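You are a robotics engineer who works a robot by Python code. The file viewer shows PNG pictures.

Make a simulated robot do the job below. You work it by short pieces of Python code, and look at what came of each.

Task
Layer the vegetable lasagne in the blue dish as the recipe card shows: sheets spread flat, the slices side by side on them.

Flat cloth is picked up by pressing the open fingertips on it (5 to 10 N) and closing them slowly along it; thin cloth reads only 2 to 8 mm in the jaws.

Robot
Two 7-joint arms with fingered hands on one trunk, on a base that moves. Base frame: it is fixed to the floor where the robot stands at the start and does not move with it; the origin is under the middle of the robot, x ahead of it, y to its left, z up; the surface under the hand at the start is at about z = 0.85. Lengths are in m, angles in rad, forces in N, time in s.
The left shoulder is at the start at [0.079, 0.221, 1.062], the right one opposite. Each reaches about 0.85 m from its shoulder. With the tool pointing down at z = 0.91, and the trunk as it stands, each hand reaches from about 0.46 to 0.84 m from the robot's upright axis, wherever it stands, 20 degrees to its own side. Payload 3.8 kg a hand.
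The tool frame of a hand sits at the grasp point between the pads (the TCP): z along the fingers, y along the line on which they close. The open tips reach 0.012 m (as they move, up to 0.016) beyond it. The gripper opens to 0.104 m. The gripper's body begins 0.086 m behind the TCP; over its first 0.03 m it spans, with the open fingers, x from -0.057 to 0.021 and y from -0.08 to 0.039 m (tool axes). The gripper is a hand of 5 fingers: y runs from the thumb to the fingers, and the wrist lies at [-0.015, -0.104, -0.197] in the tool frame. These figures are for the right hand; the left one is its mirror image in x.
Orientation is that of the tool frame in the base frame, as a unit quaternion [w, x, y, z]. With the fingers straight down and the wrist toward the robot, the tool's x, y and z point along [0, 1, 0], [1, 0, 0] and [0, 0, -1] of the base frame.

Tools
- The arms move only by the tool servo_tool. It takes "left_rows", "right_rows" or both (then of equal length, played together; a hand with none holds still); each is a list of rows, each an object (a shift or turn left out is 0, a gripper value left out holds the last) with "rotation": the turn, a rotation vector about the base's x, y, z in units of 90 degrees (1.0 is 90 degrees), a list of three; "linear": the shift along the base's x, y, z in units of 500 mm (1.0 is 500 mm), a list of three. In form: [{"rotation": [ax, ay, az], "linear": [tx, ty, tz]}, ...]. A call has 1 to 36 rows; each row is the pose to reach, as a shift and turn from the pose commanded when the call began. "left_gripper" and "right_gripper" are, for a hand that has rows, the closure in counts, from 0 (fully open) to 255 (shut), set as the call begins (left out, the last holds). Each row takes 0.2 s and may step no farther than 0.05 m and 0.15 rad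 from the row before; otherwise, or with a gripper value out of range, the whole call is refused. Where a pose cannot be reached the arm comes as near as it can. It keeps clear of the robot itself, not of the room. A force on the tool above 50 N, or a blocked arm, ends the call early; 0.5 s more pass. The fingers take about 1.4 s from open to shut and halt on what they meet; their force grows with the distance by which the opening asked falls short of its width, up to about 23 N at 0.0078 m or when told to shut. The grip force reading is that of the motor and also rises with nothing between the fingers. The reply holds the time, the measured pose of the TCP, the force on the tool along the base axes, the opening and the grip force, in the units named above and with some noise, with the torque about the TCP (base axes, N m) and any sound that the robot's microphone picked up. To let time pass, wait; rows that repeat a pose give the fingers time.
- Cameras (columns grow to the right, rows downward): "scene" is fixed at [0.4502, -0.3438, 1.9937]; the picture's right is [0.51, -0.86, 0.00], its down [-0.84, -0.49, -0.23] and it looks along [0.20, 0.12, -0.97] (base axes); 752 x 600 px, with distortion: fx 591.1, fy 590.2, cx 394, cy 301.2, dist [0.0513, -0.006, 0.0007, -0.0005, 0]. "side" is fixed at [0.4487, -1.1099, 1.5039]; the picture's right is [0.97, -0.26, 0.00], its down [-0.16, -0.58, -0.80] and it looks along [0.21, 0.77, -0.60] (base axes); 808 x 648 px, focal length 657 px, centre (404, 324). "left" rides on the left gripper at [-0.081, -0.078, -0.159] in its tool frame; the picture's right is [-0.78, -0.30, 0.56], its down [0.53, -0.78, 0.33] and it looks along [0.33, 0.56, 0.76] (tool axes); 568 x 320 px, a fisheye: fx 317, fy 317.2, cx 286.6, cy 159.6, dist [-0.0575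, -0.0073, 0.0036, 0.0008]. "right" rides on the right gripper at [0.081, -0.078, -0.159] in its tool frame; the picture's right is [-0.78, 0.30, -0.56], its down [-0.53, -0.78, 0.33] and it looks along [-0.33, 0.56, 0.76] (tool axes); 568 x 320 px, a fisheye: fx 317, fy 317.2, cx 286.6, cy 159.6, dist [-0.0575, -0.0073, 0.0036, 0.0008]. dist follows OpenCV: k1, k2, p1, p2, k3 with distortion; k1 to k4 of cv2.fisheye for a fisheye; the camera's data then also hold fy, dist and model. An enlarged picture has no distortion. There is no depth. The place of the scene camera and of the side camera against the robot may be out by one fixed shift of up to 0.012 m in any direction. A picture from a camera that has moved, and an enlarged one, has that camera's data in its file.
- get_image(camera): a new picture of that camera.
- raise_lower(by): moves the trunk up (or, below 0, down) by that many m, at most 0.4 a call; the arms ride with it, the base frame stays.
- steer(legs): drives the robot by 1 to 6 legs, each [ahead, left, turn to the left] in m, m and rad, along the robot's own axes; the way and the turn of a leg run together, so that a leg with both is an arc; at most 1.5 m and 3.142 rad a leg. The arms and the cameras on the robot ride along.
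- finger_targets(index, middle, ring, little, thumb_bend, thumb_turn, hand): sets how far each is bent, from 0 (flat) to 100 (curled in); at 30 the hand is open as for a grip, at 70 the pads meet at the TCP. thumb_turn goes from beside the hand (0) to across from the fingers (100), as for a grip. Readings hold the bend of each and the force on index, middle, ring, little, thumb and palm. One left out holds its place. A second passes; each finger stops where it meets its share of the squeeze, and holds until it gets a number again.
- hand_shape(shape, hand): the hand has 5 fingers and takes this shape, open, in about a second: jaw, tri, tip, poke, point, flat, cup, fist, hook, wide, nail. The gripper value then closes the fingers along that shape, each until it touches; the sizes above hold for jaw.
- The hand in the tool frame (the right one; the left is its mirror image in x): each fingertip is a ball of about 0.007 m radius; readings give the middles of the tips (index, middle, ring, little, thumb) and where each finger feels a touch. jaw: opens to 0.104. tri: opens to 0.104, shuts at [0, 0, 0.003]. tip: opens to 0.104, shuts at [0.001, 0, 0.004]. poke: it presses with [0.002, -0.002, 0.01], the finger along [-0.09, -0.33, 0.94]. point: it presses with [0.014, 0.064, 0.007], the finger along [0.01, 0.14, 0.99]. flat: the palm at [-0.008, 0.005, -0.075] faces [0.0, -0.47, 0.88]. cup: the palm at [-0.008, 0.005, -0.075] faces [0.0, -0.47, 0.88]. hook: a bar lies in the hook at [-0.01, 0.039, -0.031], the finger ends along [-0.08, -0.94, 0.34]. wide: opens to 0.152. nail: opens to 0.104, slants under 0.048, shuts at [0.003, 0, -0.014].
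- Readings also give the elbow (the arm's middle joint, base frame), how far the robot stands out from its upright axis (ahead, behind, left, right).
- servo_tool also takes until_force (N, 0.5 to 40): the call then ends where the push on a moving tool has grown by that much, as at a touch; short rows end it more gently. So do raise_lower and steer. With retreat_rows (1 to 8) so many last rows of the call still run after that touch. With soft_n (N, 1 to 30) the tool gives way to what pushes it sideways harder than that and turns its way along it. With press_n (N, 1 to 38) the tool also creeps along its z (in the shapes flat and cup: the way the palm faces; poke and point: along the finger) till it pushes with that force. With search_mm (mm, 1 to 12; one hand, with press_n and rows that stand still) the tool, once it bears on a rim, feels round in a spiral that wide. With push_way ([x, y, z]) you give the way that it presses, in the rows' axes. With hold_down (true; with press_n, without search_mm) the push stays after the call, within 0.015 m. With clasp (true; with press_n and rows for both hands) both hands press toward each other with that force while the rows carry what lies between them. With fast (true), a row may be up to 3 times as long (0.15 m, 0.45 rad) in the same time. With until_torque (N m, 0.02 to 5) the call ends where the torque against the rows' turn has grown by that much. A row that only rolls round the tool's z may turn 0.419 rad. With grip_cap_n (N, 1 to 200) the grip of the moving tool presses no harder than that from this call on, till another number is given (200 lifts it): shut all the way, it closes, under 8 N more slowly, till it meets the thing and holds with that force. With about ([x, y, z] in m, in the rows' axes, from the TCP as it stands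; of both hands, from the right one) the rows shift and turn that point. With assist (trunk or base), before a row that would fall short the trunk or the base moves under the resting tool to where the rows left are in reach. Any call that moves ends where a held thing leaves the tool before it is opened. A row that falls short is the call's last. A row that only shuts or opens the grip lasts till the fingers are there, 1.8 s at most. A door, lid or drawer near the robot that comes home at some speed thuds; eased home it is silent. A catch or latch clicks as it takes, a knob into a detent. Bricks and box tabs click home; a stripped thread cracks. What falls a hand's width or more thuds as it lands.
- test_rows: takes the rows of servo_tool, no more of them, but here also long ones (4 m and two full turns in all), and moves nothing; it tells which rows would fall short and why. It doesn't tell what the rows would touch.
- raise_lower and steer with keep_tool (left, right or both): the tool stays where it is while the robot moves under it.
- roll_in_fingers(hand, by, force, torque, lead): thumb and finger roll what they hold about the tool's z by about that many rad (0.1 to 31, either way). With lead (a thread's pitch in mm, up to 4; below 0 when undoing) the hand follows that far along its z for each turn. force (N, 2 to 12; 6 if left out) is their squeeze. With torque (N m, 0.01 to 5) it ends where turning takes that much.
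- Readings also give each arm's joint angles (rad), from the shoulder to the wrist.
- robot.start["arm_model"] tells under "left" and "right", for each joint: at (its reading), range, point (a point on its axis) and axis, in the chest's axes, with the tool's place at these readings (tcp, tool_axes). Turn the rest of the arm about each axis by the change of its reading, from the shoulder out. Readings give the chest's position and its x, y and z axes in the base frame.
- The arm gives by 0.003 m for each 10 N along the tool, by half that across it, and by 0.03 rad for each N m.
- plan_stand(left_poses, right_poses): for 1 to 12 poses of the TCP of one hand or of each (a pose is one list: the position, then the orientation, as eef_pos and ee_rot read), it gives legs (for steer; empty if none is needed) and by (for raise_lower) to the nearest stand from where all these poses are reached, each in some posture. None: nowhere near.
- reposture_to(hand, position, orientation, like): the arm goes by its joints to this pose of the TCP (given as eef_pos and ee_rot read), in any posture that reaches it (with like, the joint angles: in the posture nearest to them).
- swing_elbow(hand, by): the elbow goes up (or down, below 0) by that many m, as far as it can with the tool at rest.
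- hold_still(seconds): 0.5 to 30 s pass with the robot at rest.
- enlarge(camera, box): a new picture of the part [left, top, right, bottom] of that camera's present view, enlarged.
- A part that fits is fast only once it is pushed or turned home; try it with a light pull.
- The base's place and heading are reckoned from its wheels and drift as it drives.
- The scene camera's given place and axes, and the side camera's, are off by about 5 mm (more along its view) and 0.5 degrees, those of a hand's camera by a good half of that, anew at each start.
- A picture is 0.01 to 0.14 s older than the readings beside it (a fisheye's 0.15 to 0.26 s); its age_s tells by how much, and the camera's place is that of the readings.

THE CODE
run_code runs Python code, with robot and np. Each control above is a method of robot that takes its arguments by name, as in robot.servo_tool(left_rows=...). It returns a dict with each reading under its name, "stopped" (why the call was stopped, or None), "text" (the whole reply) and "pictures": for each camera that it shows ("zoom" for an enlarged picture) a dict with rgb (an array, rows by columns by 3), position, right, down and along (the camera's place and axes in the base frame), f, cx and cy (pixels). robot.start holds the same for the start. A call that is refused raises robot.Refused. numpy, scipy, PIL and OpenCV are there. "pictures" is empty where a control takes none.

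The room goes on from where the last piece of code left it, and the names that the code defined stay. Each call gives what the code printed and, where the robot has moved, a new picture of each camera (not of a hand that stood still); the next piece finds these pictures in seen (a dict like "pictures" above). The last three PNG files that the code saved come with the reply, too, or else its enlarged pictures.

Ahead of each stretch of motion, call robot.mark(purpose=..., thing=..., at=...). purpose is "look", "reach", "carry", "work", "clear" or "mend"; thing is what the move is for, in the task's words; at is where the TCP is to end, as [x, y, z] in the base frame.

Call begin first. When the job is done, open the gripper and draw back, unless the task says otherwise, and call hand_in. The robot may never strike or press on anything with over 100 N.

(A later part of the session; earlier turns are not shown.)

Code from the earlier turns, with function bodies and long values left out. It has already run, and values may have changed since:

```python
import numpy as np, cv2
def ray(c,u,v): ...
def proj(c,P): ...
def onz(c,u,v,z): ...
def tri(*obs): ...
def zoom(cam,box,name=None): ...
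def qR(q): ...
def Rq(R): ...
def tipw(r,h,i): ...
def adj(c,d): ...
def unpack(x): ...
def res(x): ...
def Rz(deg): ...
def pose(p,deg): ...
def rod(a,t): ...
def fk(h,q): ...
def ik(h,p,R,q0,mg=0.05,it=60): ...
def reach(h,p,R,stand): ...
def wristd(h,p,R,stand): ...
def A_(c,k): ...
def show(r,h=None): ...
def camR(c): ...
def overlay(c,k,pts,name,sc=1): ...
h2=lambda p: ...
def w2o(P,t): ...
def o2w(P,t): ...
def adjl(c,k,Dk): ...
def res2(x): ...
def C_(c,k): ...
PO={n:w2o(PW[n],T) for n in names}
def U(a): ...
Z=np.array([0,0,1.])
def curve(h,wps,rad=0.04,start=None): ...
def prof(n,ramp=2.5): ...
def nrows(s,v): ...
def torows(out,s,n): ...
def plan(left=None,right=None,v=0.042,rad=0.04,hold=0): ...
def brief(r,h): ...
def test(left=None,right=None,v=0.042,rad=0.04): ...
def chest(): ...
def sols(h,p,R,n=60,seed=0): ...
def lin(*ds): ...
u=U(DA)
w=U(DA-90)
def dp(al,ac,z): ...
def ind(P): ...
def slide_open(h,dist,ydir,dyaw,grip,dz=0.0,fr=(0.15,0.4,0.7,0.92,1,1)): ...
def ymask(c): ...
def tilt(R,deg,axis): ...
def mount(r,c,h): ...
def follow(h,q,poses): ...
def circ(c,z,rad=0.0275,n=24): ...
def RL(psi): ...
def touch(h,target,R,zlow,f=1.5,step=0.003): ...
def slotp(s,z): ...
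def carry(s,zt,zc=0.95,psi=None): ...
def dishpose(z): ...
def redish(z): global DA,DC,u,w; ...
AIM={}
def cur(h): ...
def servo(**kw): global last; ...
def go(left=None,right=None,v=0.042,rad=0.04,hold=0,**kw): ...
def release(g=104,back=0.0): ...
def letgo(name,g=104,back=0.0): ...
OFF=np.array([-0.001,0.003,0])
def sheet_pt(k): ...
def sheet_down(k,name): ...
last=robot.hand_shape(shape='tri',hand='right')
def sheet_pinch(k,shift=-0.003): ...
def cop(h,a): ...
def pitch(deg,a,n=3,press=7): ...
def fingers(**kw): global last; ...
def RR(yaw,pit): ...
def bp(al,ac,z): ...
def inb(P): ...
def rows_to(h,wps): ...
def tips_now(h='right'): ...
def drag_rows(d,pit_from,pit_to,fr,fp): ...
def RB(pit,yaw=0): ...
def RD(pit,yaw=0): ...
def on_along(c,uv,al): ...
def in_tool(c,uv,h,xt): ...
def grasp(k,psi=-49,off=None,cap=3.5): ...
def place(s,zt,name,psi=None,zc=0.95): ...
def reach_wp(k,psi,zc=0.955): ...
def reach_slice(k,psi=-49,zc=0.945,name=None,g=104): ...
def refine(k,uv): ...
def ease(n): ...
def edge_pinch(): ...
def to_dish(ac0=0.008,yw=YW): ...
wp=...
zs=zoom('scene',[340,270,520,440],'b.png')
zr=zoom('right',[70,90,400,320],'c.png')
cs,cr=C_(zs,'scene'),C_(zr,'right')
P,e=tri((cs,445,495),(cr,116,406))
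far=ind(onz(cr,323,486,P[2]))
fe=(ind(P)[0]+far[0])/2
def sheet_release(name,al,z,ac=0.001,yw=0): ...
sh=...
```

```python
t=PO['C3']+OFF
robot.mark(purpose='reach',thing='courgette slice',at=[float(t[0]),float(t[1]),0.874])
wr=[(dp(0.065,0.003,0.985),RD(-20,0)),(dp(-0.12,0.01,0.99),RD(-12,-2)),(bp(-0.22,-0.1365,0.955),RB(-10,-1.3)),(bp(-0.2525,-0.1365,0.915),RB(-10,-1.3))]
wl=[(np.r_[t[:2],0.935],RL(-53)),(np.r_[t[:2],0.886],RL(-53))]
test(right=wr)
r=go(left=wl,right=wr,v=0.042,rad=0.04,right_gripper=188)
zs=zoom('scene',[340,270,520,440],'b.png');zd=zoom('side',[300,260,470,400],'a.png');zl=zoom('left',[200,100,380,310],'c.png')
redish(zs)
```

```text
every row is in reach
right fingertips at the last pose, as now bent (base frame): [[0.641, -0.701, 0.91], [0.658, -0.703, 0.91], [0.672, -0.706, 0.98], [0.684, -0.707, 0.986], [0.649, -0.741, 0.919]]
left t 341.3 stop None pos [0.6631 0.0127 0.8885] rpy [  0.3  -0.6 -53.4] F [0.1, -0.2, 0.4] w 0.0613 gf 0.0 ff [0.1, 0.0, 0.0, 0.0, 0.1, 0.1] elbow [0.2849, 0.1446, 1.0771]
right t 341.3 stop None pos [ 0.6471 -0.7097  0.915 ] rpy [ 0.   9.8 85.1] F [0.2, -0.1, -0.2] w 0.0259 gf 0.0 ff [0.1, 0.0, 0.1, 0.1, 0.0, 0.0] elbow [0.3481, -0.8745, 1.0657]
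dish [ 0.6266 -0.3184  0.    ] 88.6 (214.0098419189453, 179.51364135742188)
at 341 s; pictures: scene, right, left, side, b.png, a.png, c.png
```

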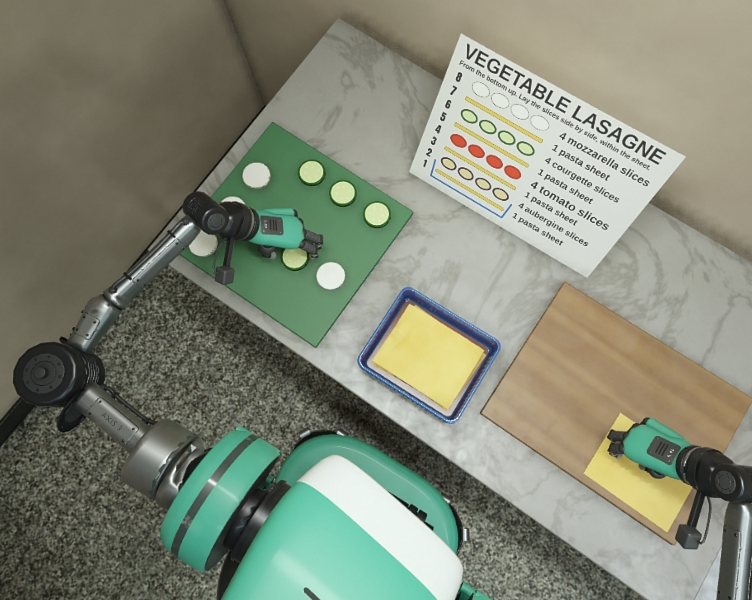

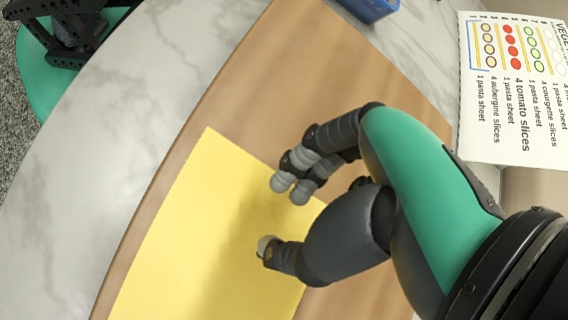

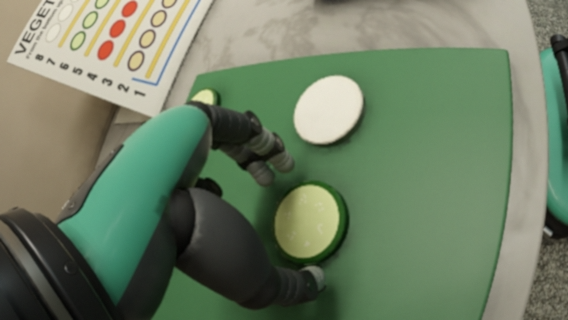

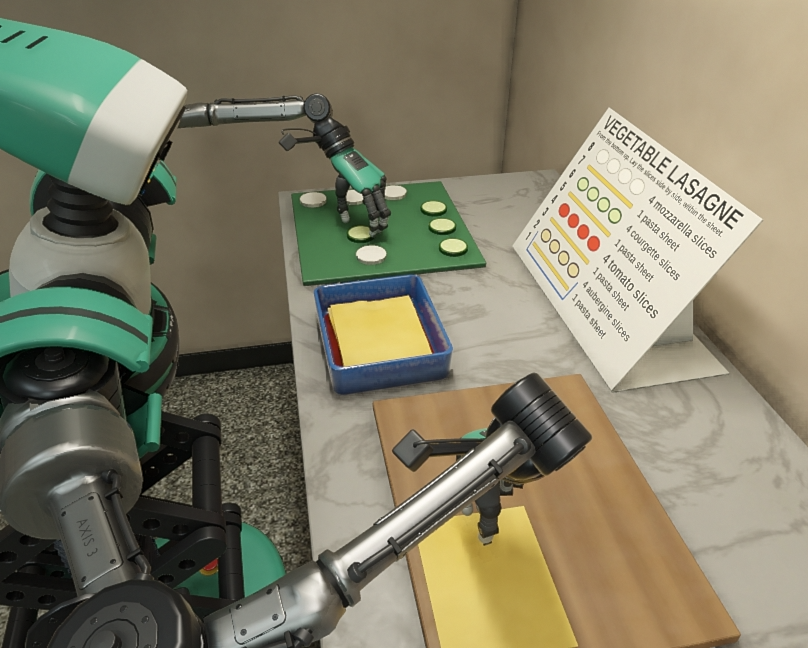

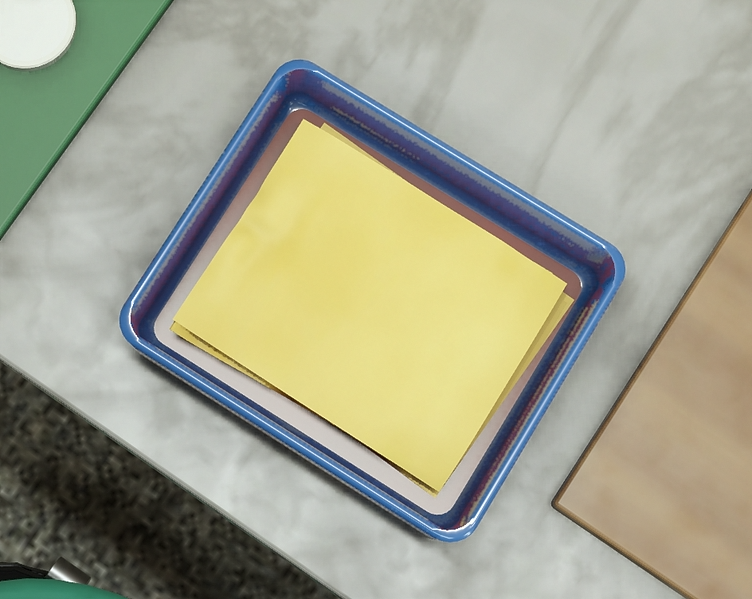

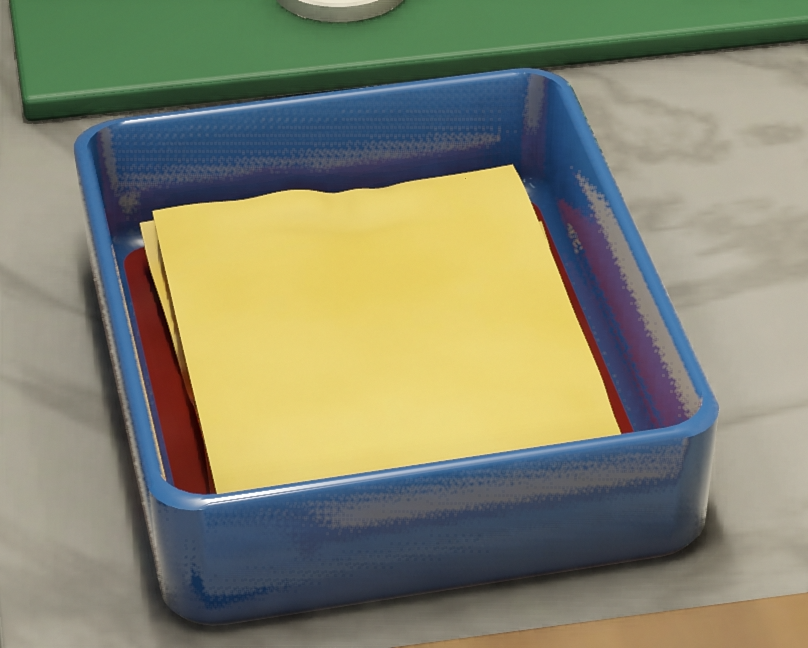

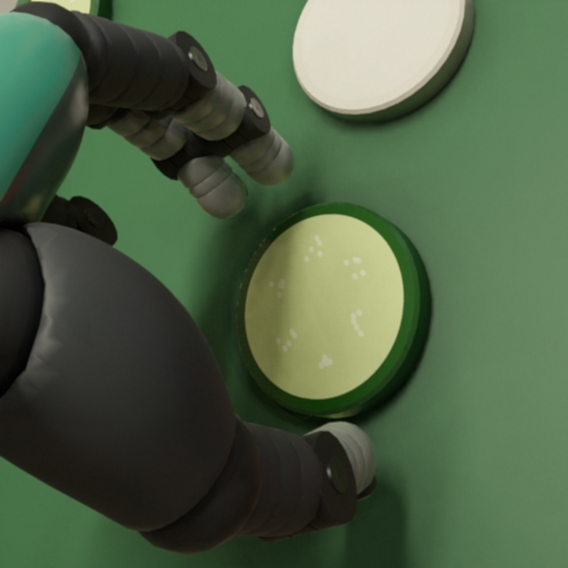

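```python
c=C_(zs,'scene');cn=np.array([ind(onz(c,*uv,0.877)) for uv in [(173,321),(303,120),(568,282),(440,491)]]);print(cn.round(4),cn.mean(0))
SLOT={'FR':(-0.036,0.0315),'NR':(-0.035,-0.0305),'NL':(0.036,-0.030),'FL':(0.035,0.032)}
r=grasp('C3',-53,off=refine('C3',(324,307)))
r=place('FR',0.8895,'courgette slice',psi=-55,zc=0.958)
zl=zoom('left',[190,80,420,310],'c.png');print(last['left_fingertips'])
```

```text
[[ 0.0852 -0.0655  0.877 ]
 [ 0.0845  0.0651  0.877 ]
 [-0.0828  0.0647  0.877 ]
 [-0.0814 -0.0665  0.877 ]] [ 0.0014 -0.0006  0.877 ]
off [-0.0006  0.0036  0.    ]
left t 342.7 stop None pos [0.6643 0.0138 0.8736] rpy [  0.3  -0.6 -53.4] F [-0.4, 0.1, 0.6] w 0.0613 gf 0.2 ff [0.0, 0.1, 0.1, 0.0, 0.0, 0.0] elbow [0.2863, 0.1435, 1.0758]
left t 343.9 stop None pos [0.6641 0.0139 0.8739] rpy [  0.3  -0.5 -53.4] F [-0.4, 0.1, 0.7] w 0.0482 gf 2.8 ff [1.2, 1.0, 0.0, 0.1, 3.1, 0.1] elbow [0.2863, 0.1435, 1.0758]
[[-0.0095, 0.0307, 0.0037], [0.0089, 0.0298, 0.0041], [0.0239, -0.0063, -0.0571], [0.036, -0.0086, -0.0625], [0.0007, -0.0328, 0.0026]]
left t 347.4 stop None pos [ 0.6557 -0.3579  0.8974] rpy [  0.2  -0.4 -54.8] F [-0.1, 0.6, 0.3] w 0.0475 gf 3.6 ff [1.6, 1.5, 0.1, 0.0, 3.2, 0.0] elbow [0.4892, 0.0309, 1.0118]
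left t 348.9 stop stopped in row 5 (left hand): the force on the tool changed by as much as was asked; the commanded pose now lies on the row's line, as far along as the tool got pos [ 0.6578 -0.3569  0.8904] rpy [  0.2  -0.4 -54.8] F [0.9, -0.6, 1.0] w 0.0475 gf 3.1 ff [1.9, 1.6, 0.1, 0.0, 2.8, 0.0] elbow [0.4877, 0.034, 1.0107]
[[-0.0095, 0.0307, 0.0037], [0.0098, 0.029, 0.0023], [0.0251, -0.0066, -0.0624], [0.0355, -0.0068, -0.0675], [0.0007, -0.0317, 0.0028]]
at 349 s; pictures: scene, left, side, c.png
```

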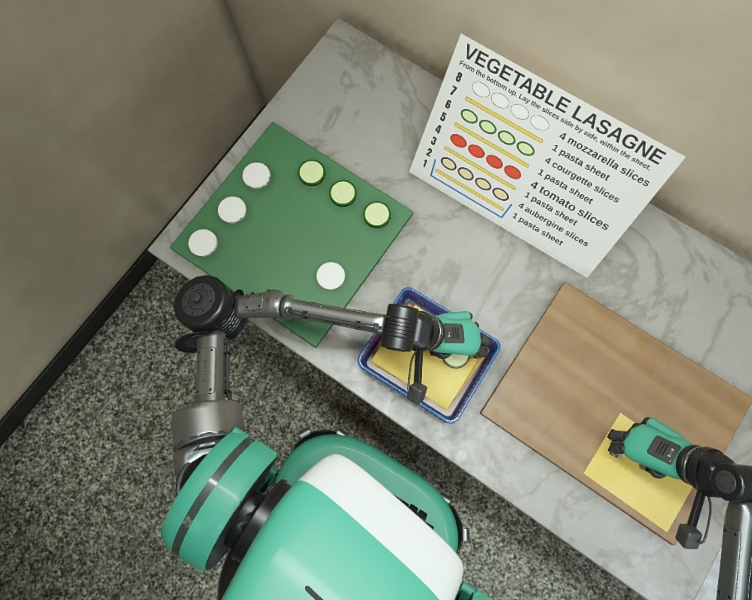

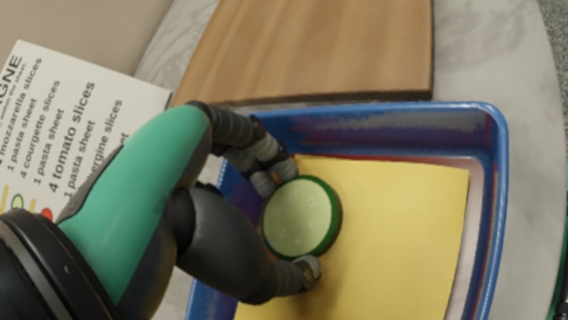

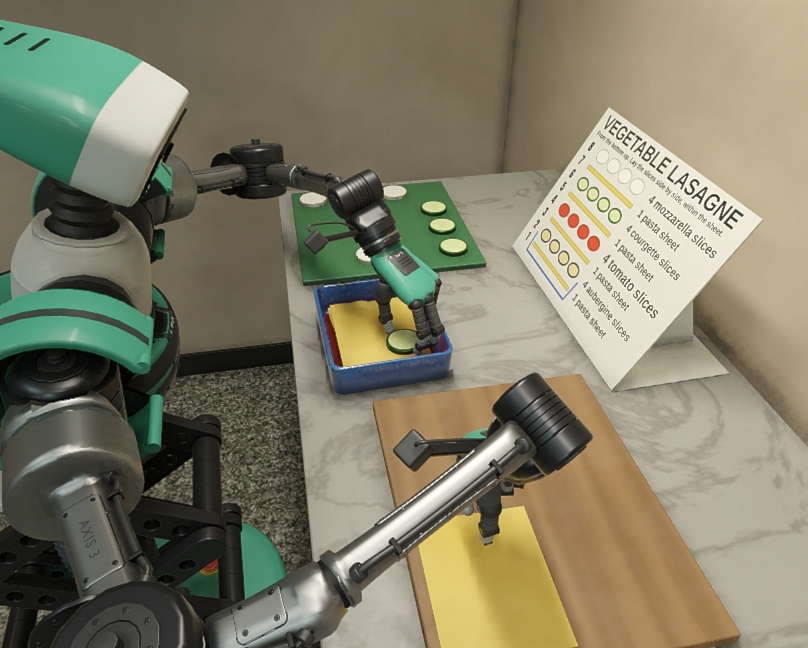

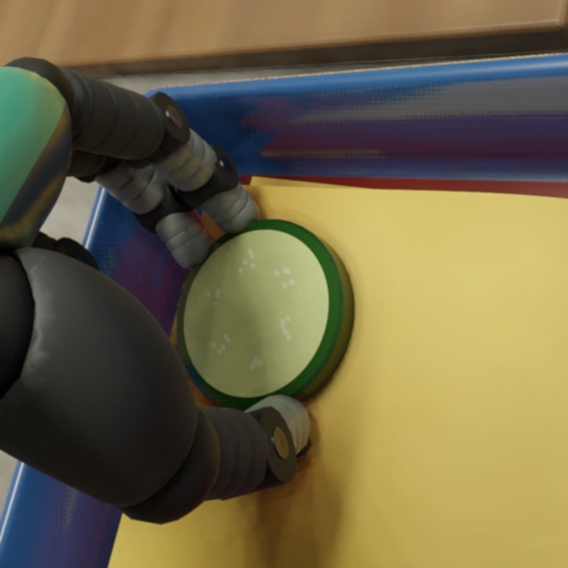

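```python
r=letgo('courgette slice',g=104,back=0.001)
for k,psi in (('C4',-50),('C2',-45),('C1',-30),('C1',-15),('M1',-25),('M1',-10)):
    print(k,psi,robot.test_rows(left_rows=rows_to('left',reach_wp(k,psi)))['text'].split('\n')[0][:200])
r=reach_slice('C4',-50,0.958,'courgette slice',g=100)
zs=zoom('scene',[340,270,520,440],'b.png');zl=zoom('left',[200,100,380,310],'c.png')
```

```text
left t 350.8 stop None pos [ 0.6567 -0.3545  0.8937] rpy [  0.2  -0.4 -54.8] F [0.7, 0.1, 0.3] w 0.0607 gf 0.0 ff [0.1, 0.0, 0.0, 0.0, 0.1, 0.0] elbow [0.4858, 0.0358, 1.0135]
C4 -50 every row is in reach
C2 -45 every row is in reach
C1 -30 every row is in reach
C1 -15 every row is in reach
M1 -25 every row is in reach
M1 -10 every row is in reach
left t 353.7 stop None pos [ 0.8211 -0.0818  0.8852] rpy [ -0.2  -0.3 -50.5] F [0.1, 0.6, -0.5] w 0.0621 gf 0.0 ff [0.1, 0.0, 0.0, 0.1, 0.0, 0.1] elbow [0.4456, 0.0745, 1.0185]
at 354 s; pictures: scene, left, side, b.png, c.png
```

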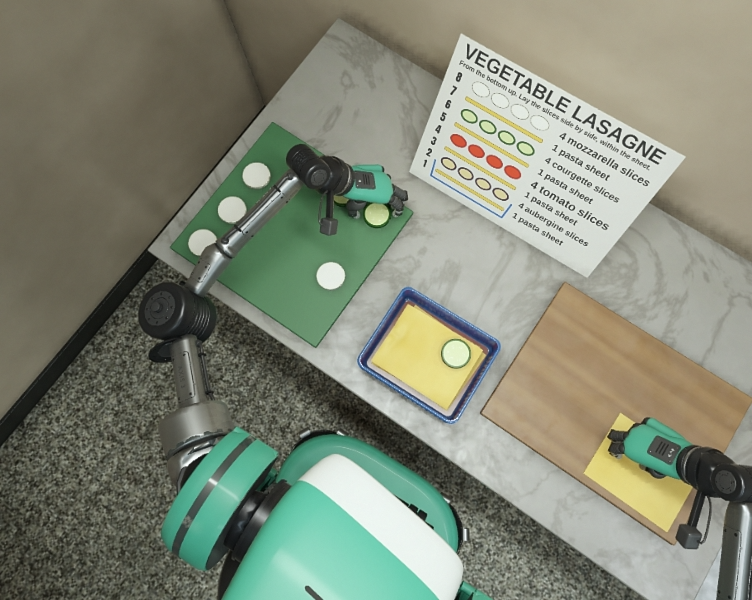

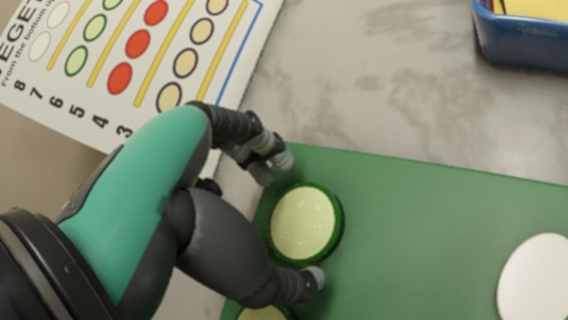

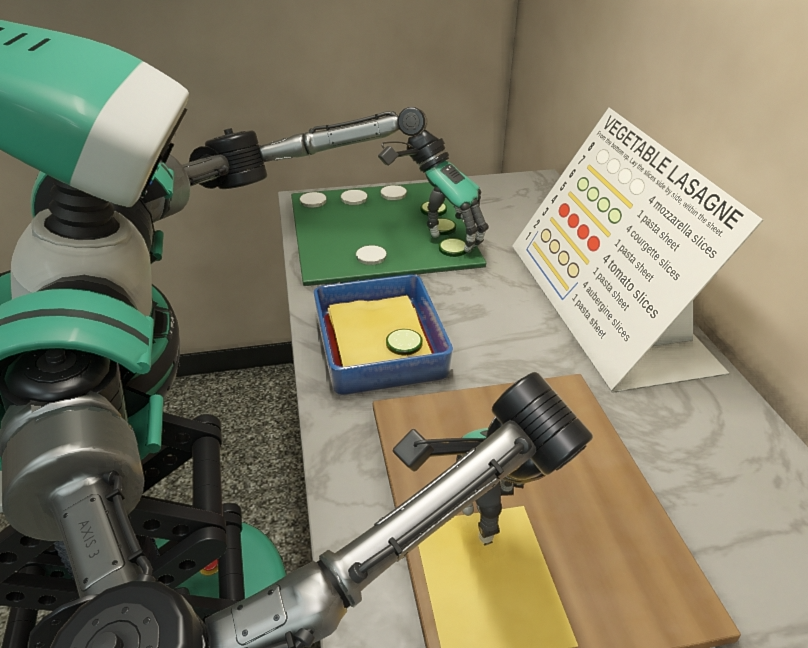

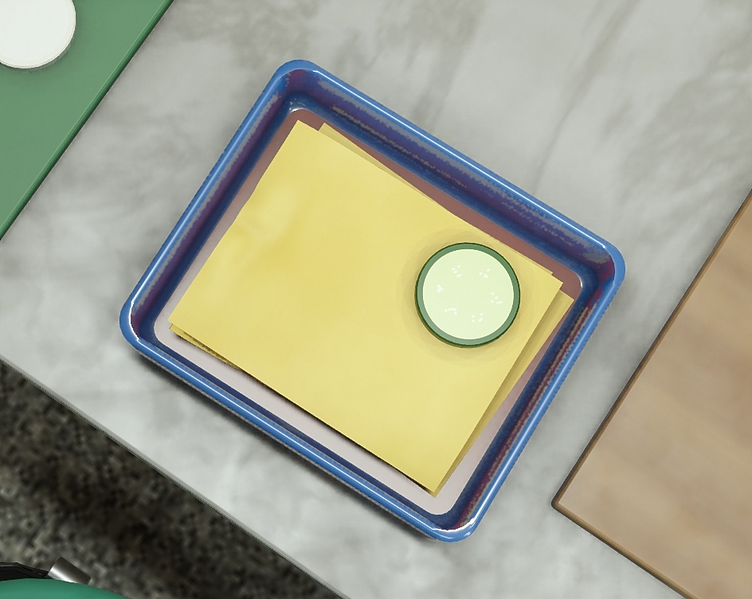

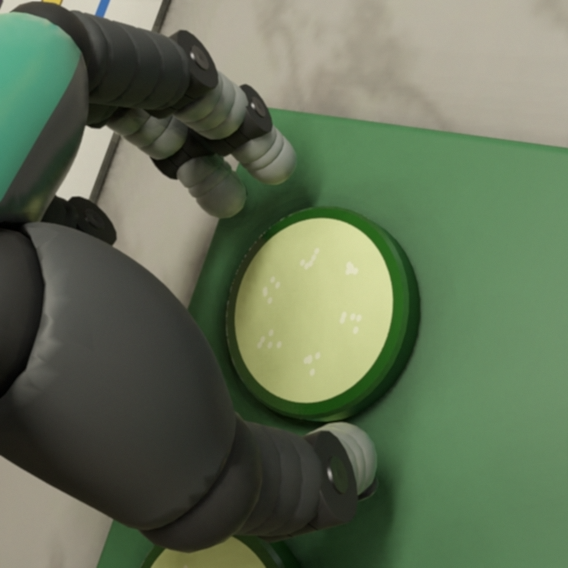

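```python
c=C_(zs,'scene');cn=np.array([ind(onz(c,*uv,0.877)) for uv in [(168,320),(297,120),(563,281),(433,492)]]);print(cn.round(4),cn.mean(0),ind(onz(c,468,294,0.886)))
SLOT={'FR':(-0.036,0.0315),'NR':(-0.034,-0.032),'NL':(0.038,-0.031),'FL':(0.036,0.030)}
r=grasp('C4',-50,off=refine('C4',(314,310)))
r=place('NL',0.890,'courgette slice',psi=-50,zc=0.958)
assert r['stopped'] and 0.886<r['left_eef_pos'][2]<0.894
r=letgo('courgette slice',g=106)
r=reach_slice('C2',-45,0.958,'courgette slice',g=100)
zs=zoom('scene',[340,270,520,440],'b.png');zl=zoom('left',[200,100,380,310],'c.png')
```

```text
[[ 0.0878 -0.0665  0.877 ]
 [ 0.0873  0.0633  0.877 ]
 [-0.0803  0.0638  0.877 ]
 [-0.0785 -0.0689  0.877 ]] [ 0.0041 -0.0021  0.877 ] [-0.0406  0.029   0.886 ]
off [-0.0009  0.0031  0.    ]
left t 355.3 stop stopped in row 5 (left hand): the force on the tool changed by as much as was asked; the commanded pose now lies on the row's line, as far along as the tool got pos [ 0.8221 -0.0826  0.8739] rpy [ -0.2  -0.3 -50.5] F [-0.6, -0.4, 1.8] w 0.0621 gf 0.0 ff [0.0, 1.8, 0.1, 0.0, 0.0, 0.0] elbow [0.4478, 0.0718, 1.012]
left t 356.5 stop None pos [ 0.8211 -0.0824  0.8749] rpy [ -0.2  -0.3 -50.5] F [-1.3, 0.2, 2.4] w 0.0485 gf 3.6 ff [1.1, 2.0, 0.1, 0.0, 3.0, 0.0] elbow [0.4482, 0.0743, 1.0121]
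[[-0.0085, 0.0302, 0.0046], [0.0087, 0.0318, 0.0041], [0.0255, -0.0073, -0.0587], [0.0358, -0.0075, -0.064], [0.0004, -0.033, 0.0033]]
left t 359.6 stop None pos [ 0.5969 -0.2783  0.8967] rpy [  0.1  -0.4 -49.9] F [-0.5, -0.8, 0.3] w 0.0479 gf 3.3 ff [1.4, 1.4, 0.0, 0.0, 3.0, 0.1] elbow [0.4059, 0.1064, 1.0232]
left t 361.0 stop stopped in row 4 (left hand): the force on the tool changed by as much as was asked; the commanded pose now lies on the row's line, as far along as the tool got pos [ 0.5973 -0.2792  0.8893] rpy [  0.1  -0.4 -49.9] F [0.2, -0.8, 1.4] w 0.048 gf 3.2 ff [1.8, 2.0, 0.0, 0.0, 2.8, 0.0] elbow [0.4051, 0.104, 1.0225]
left t 362.7 stop None pos [ 0.5969 -0.2805  0.8945] rpy [  0.1  -0.4 -49.9] F [0.7, 1.0, -0.1] w 0.06 gf 0.0 ff [0.1, 0.1, 0.2, 0.0, 0.1, 0.0] elbow [0.4075, 0.1033, 1.0249]
left t 366.0 stop None pos [ 0.8247 -0.0032  0.8848] rpy [ -0.2   0.2 -44.8] F [0.5, -0.3, 0.4] w 0.0622 gf 0.1 ff [0.0, 0.0, 0.1, 0.1, 0.1, 0.0] elbow [0.4384, 0.0837, 1.0241]
at 366 s; pictures: scene, left, side, b.png, c.png
```

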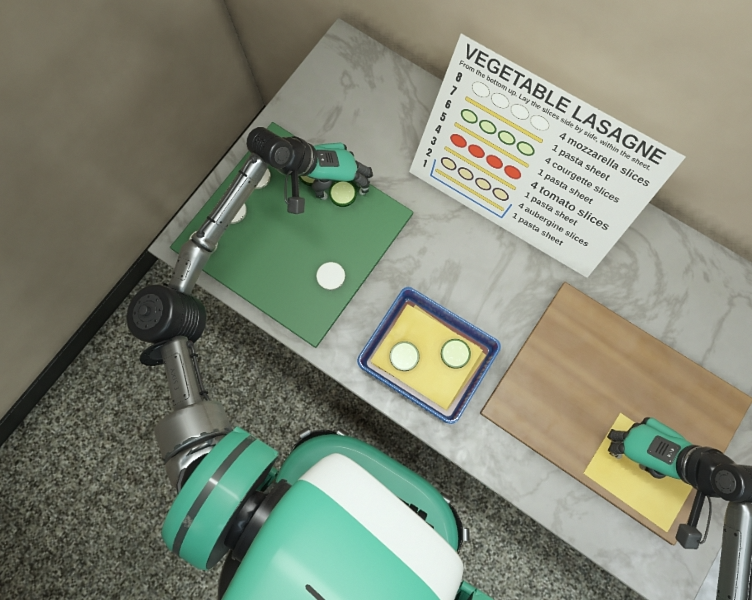

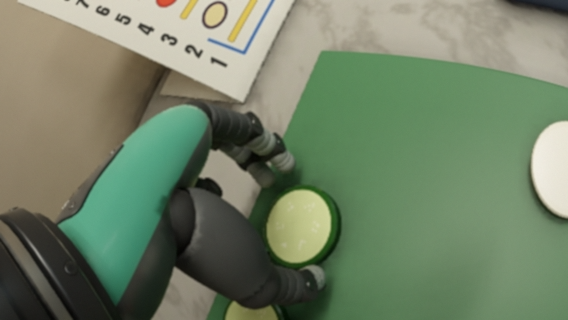

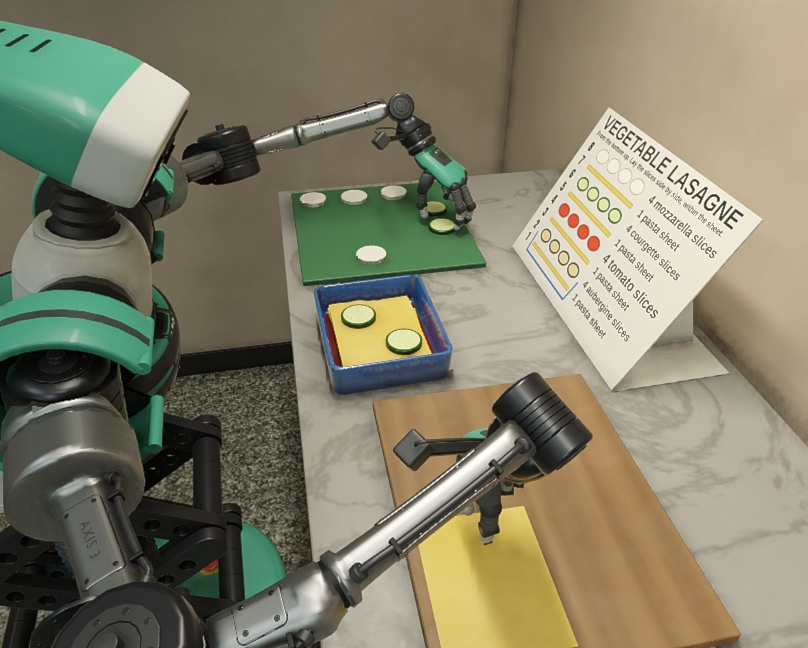

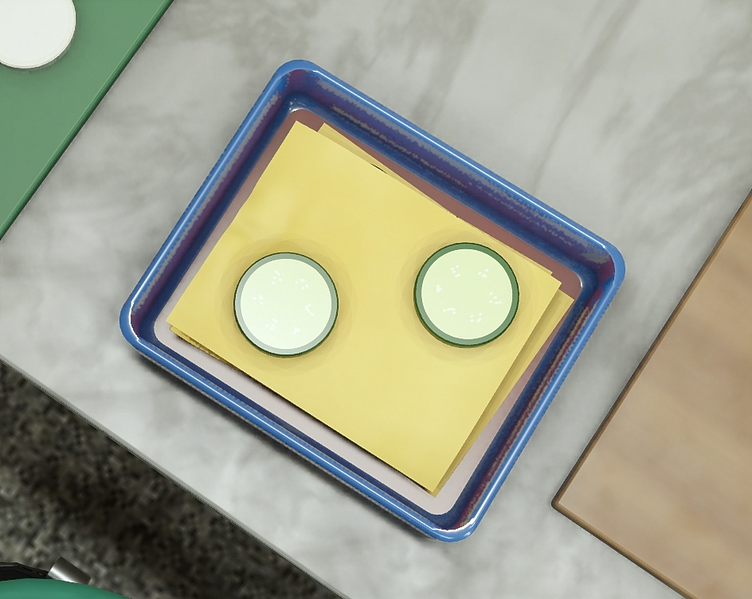

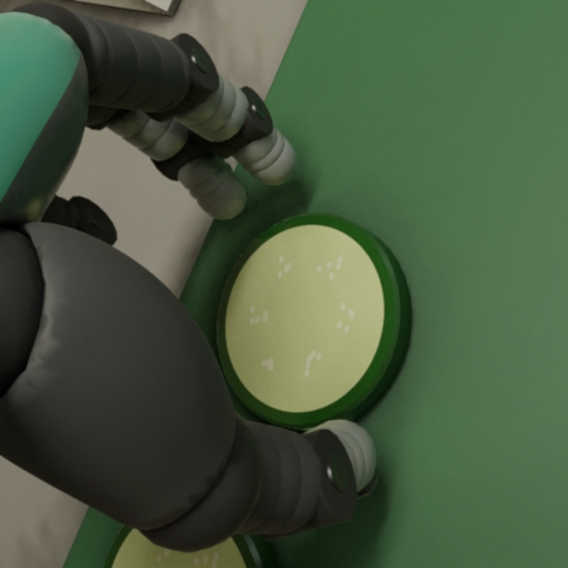

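```python
c=C_(zs,'scene');nl=ind(onz(c,286,303,0.886));frr=ind(onz(c,466,294,0.886));print(nl.round(4),frr.round(4))
SLOT['FL']=(0.033,0.0318);print(np.hypot(*(np.array(SLOT['FL'])-nl[:2])))
r=grasp('C2',-45,off=refine('C2',(305,318)))
r=place('FL',0.890,'courgette slice',psi=-55,zc=0.958)
assert r['stopped'] and 0.886<r['left_eef_pos'][2]<0.894
zl=zoom('left',[190,80,420,310],'c.png')
```

```text
[ 0.0387 -0.0264  0.886 ] [-0.0397  0.0284  0.886 ]
0.05852584528216654
off [0.0001 0.003  0.    ]
left t 367.6 stop stopped in row 5 (left hand): the force on the tool changed by as much as was asked; the commanded pose now lies on the row's line, as far along as the tool got pos [ 0.825  -0.0007  0.8743] rpy [ -0.1   0.1 -44.8] F [0.2, 0.9, 1.1] w 0.0618 gf 0.1 ff [0.1, 0.0, 0.1, 0.1, 0.0, 0.0] elbow [0.4383, 0.0838, 1.0163]
left t 368.7 stop None pos [ 0.825  -0.0009  0.8747] rpy [ -0.1   0.1 -44.8] F [0.1, -0.2, 0.5] w 0.0481 gf 3.6 ff [1.3, 1.6, 0.0, 0.1, 2.9, 0.0] elbow [0.4383, 0.0838, 1.0163]
[[-0.0081, 0.0308, 0.0044], [0.0096, 0.0314, 0.0041], [0.0251, -0.0074, -0.0571], [0.0367, -0.0081, -0.0626], [0.0008, -0.0333, 0.0027]]
left t 371.9 stop None pos [ 0.6577 -0.2868  0.8956] rpy [ -0.1  -0.7 -55. ] F [1.3, -0.8, -0.1] w 0.048 gf 4.1 ff [1.2, 1.8, 0.0, 0.0, 3.0, 0.1] elbow [0.4401, 0.0802, 1.0112]
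left t 373.3 stop stopped in row 4 (left hand): the force on the tool changed by as much as was asked; the commanded pose now lies on the row's line, as far along as the tool got pos [ 0.6593 -0.2849  0.8917] rpy [ -0.1  -0.7 -55. ] F [0.1, -0.6, 0.7] w 0.048 gf 3.8 ff [1.5, 2.0, 0.1, 0.1, 3.1, 0.1] elbow [0.4387, 0.0802, 1.0078]
at 374 s; pictures: scene, left, side, c.png
```

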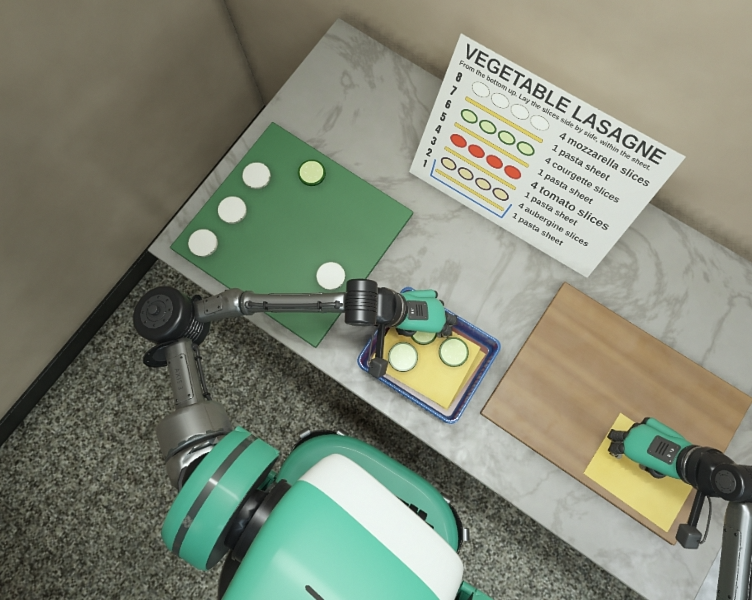

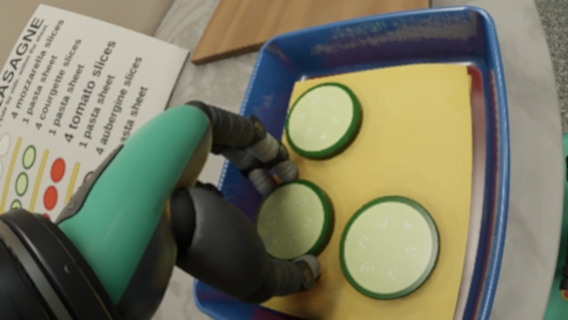

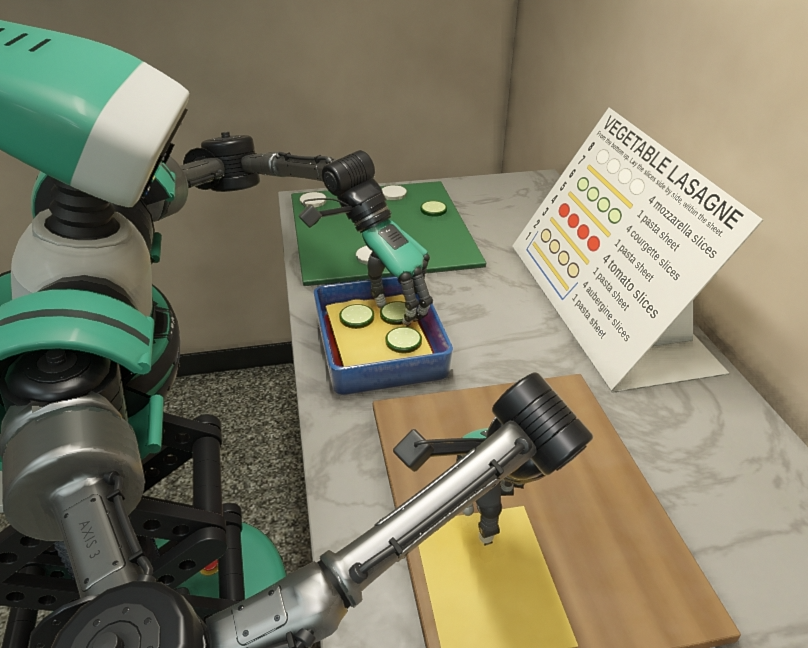

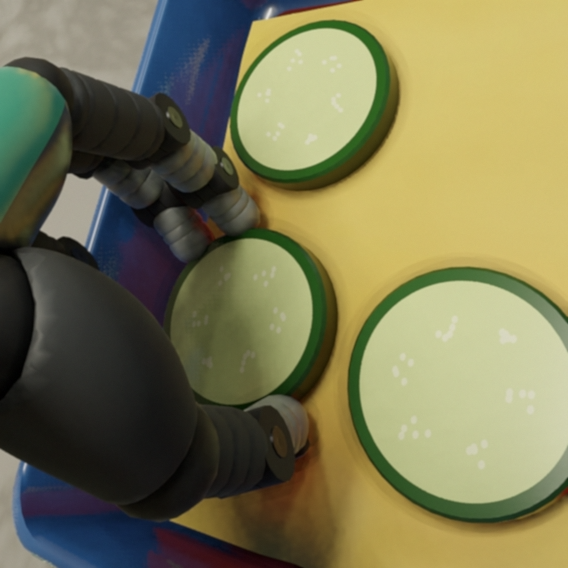

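```python
cl=C_(zl,'left')
print('held',ind(onz(cl,243,320,0.888)).round(4),'FR',ind(onz(cl,308,98,0.887)).round(4),'NL',ind(onz(cl,470,391,0.887)).round(4))
for uv in [(253,22),(225,148),(172,521)]: print(ind(onz(cl,*uv,0.877)).round(4))
zs=zoom('scene',[340,270,520,440],'b.png');zd=zoom('side',[320,280,450,380],'a.png')
```

```text
held [0.0335 0.0338 0.888 ] FR [-0.0381  0.0288  0.887 ] NL [ 0.0401 -0.0318  0.887 ]
[-0.0768  0.0667  0.877 ]
[-0.0255  0.0652  0.877 ]
[0.0937 0.0506 0.877 ]
at 374 s; pictures: b.png, a.png
```

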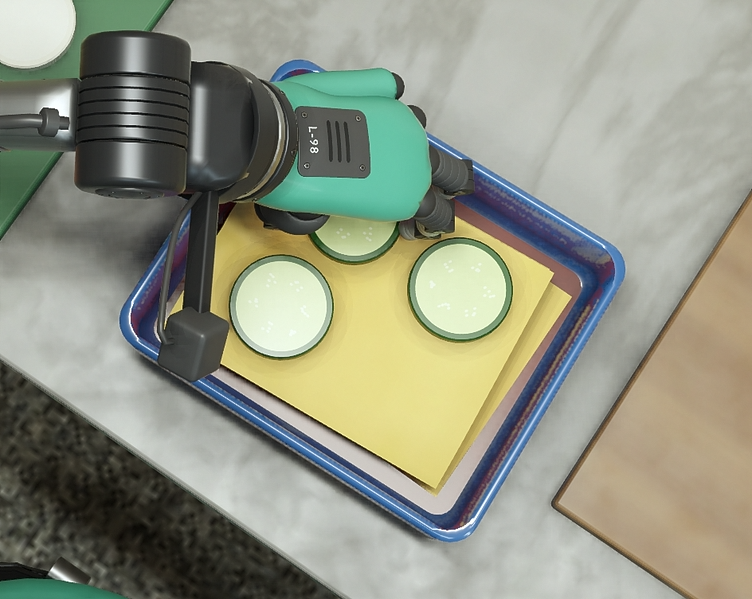

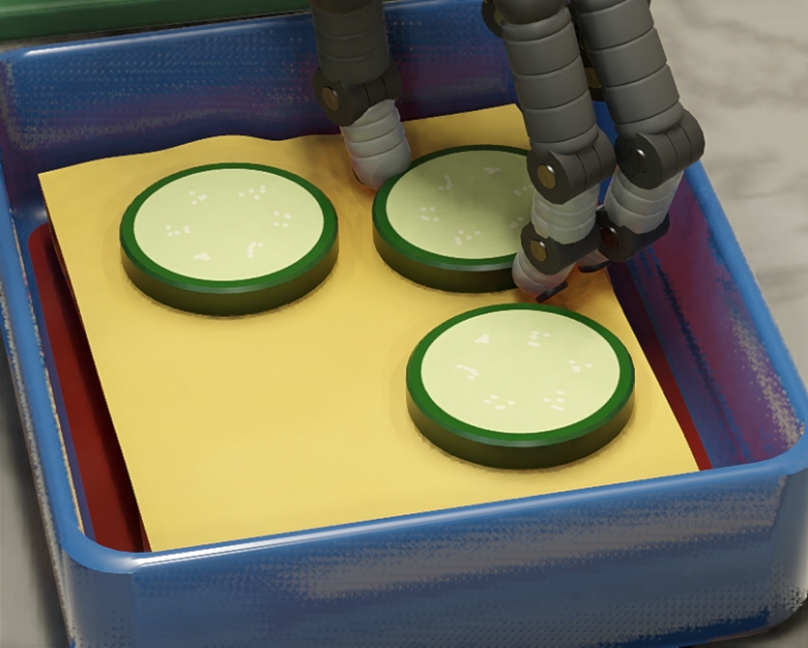

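```python
cd=C_(zd,'side');print(ind(onz(cd,516,104,0.879)).round(4),ind(onz(cd,39,173,0.879)).round(4))
d=-w*0.0032+u*0.0005
r=servo(left_rows=lin(d*0.2+Z*0.004,d+Z*0.0045))
r=servo(left_rows=lin(-Z*0.002,-Z*0.004,-Z*0.006,-Z*0.008),until_force=1.3)
assert 0.886<r['left_eef_pos'][2]<0.894
r=letgo('courgette slice',g=106)
r=reach_slice('C1',-28,0.958,'courgette slice',g=100)
zs=zoom('scene',[340,270,520,440],'b.png');zl=zoom('left',[200,100,380,310],'c.png')
```

```text
[0.0917 0.0581 0.879 ] [ 0.0889 -0.0714  0.879 ]
left t 375.4 stop None pos [ 0.6563 -0.2849  0.8951] rpy [ -0.1  -0.7 -55. ] F [-0.4, 0.3, -0.5] w 0.0479 gf 3.4 ff [1.4, 1.6, 0.0, 0.1, 3.0, 0.1] elbow [0.4391, 0.0799, 1.0095]
left t 377.0 stop stopped in row 4 (left hand): the force on the tool changed by as much as was asked; the commanded pose now lies on the row's line, as far along as the tool got pos [ 0.6575 -0.2854  0.8902] rpy [ -0.1  -0.7 -55. ] F [0.6, -0.7, 1.1] w 0.048 gf 3.8 ff [1.7, 2.1, 0.0, 0.0, 3.0, 0.0] elbow [0.4366, 0.0793, 1.0093]
left t 379.0 stop None pos [ 0.6555 -0.2863  0.895 ] rpy [ -0.1  -0.7 -55. ] F [-0.7, 0.0, -0.1] w 0.0606 gf 0.1 ff [0.0, 0.1, 0.0, 0.0, 0.0, 0.1] elbow [0.4386, 0.0802, 1.013]
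left t 382.5 stop None pos [0.8331 0.0806 0.8848] rpy [  0.3  -0.  -27.9] F [-0.4, -0.4, 0.9] w 0.0623 gf 0.1 ff [0.1, 0.0, 0.0, 0.0, 0.0, 0.0] elbow [0.4304, 0.0918, 1.0278]
at 383 s; pictures: scene, left, side, b.png, c.png
```

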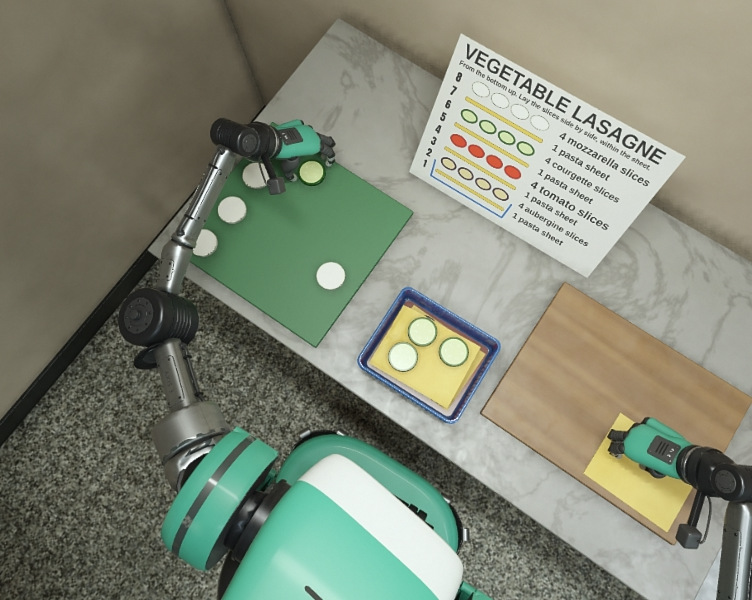

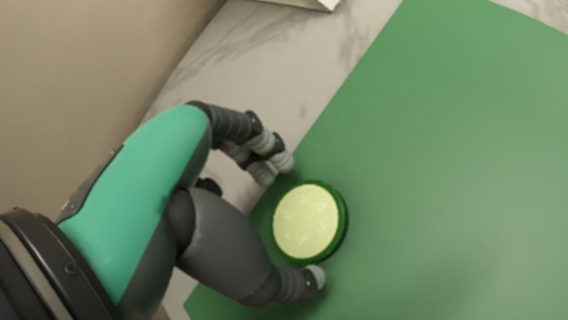

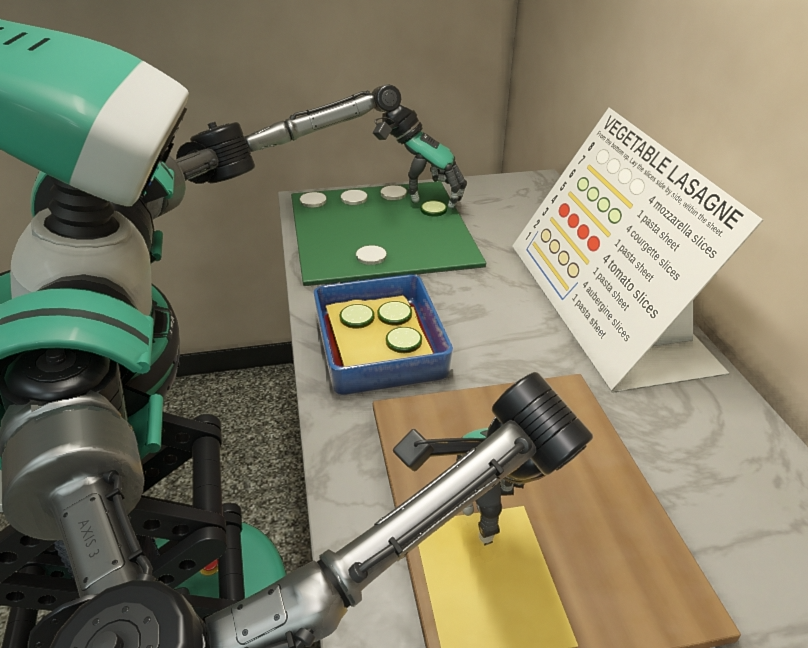

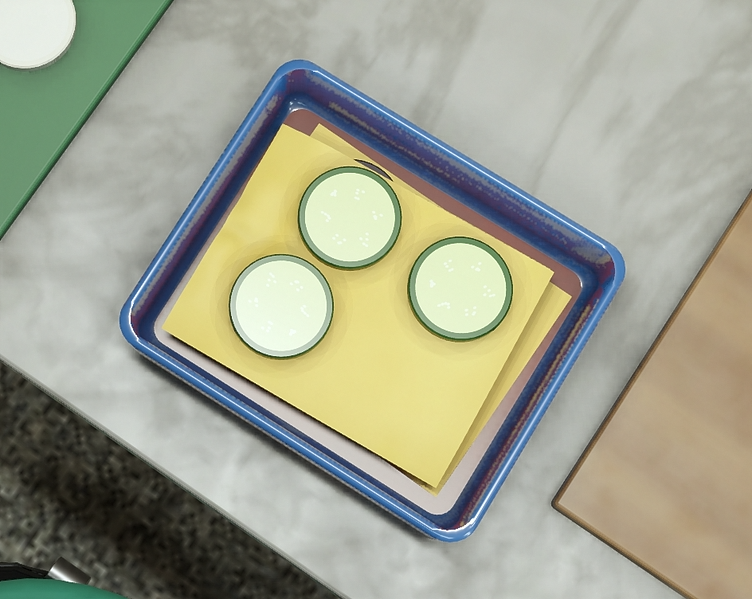

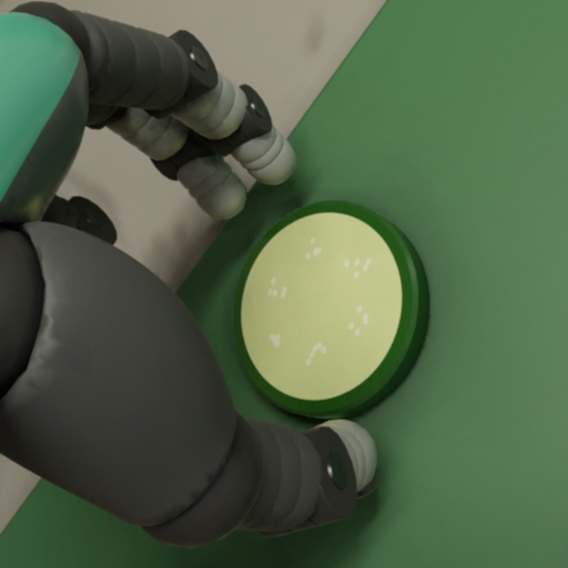

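```python
c=C_(zs,'scene');cn=np.array([ind(onz(c,*uv,0.877)) for uv in [(163,329),(283,123),(554,272),(433,488)]]);print(cn.round(4),cn.mean(0),[ind(onz(c,*uv,0.886)).round(4) for uv in [(281,305),(350,217),(460,288)]])
SLOT['NR']=(-0.033,-0.0325)
r=grasp('C1',-28,off=refine('C1',(322,306)))
r=place('NR',0.892,'courgette slice',psi=-50,zc=0.958)
zl=zoom('left',[190,80,420,310],'c.png')
```

```text
[[ 0.0874 -0.072   0.877 ]
 [ 0.0928  0.0578  0.877 ]
 [-0.0737  0.0654  0.877 ]
 [-0.0775 -0.0671  0.877 ]] [ 0.0073 -0.004   0.877 ] [array([ 0.0404, -0.0288,  0.886 ]), array([0.0341, 0.0311, 0.886 ]), array([-0.0354,  0.0295,  0.886 ])]
off [0.0018 0.0033 0.    ]
left t 384.1 stop stopped in row 5 (left hand): the force on the tool changed by as much as was asked; the commanded pose now lies on the row's line, as far along as the tool got pos [0.8343 0.0815 0.8728] rpy [  0.4  -0.1 -27.9] F [0.9, 0.4, 1.1] w 0.0626 gf 0.0 ff [0.0, 0.5, 0.0, 0.0, 0.5, 0.0] elbow [0.4259, 0.0911, 1.0208]
left t 385.1 stop None pos [0.834  0.0802 0.8737] rpy [  0.4  -0.1 -27.9] F [-0.1, 0.3, 1.7] w 0.049 gf 4.0 ff [0.7, 1.7, 0.0, 0.0, 2.5, 0.0] elbow [0.426, 0.0901, 1.0216]
[[-0.0085, 0.0298, 0.0043], [0.0092, 0.0295, 0.0042], [0.0251, -0.007, -0.0556], [0.036, -0.0086, -0.0616], [-0.0002, -0.0346, 0.0029]]
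left t 389.3 stop None pos [ 0.5918 -0.3516  0.8998] rpy [ -0.3  -0.4 -50.2] F [0.4, -0.3, 0.5] w 0.0478 gf 3.1 ff [1.6, 1.3, 0.0, 0.0, 2.8, 0.1] elbow [0.4727, 0.0515, 1.0057]
left t 391.1 stop stopped in row 5 (left hand): the force on the tool changed by as much as was asked; the commanded pose now lies on the row's line, as far along as the tool got pos [ 0.593  -0.3512  0.8916] rpy [ -0.3  -0.4 -50.2] F [0.8, -0.5, 2.0] w 0.0478 gf 3.2 ff [1.8, 2.0, 0.1, 0.0, 3.1, 0.0] elbow [0.4667, 0.0486, 0.9977]
at 391 s; pictures: scene, left, side, c.png
```

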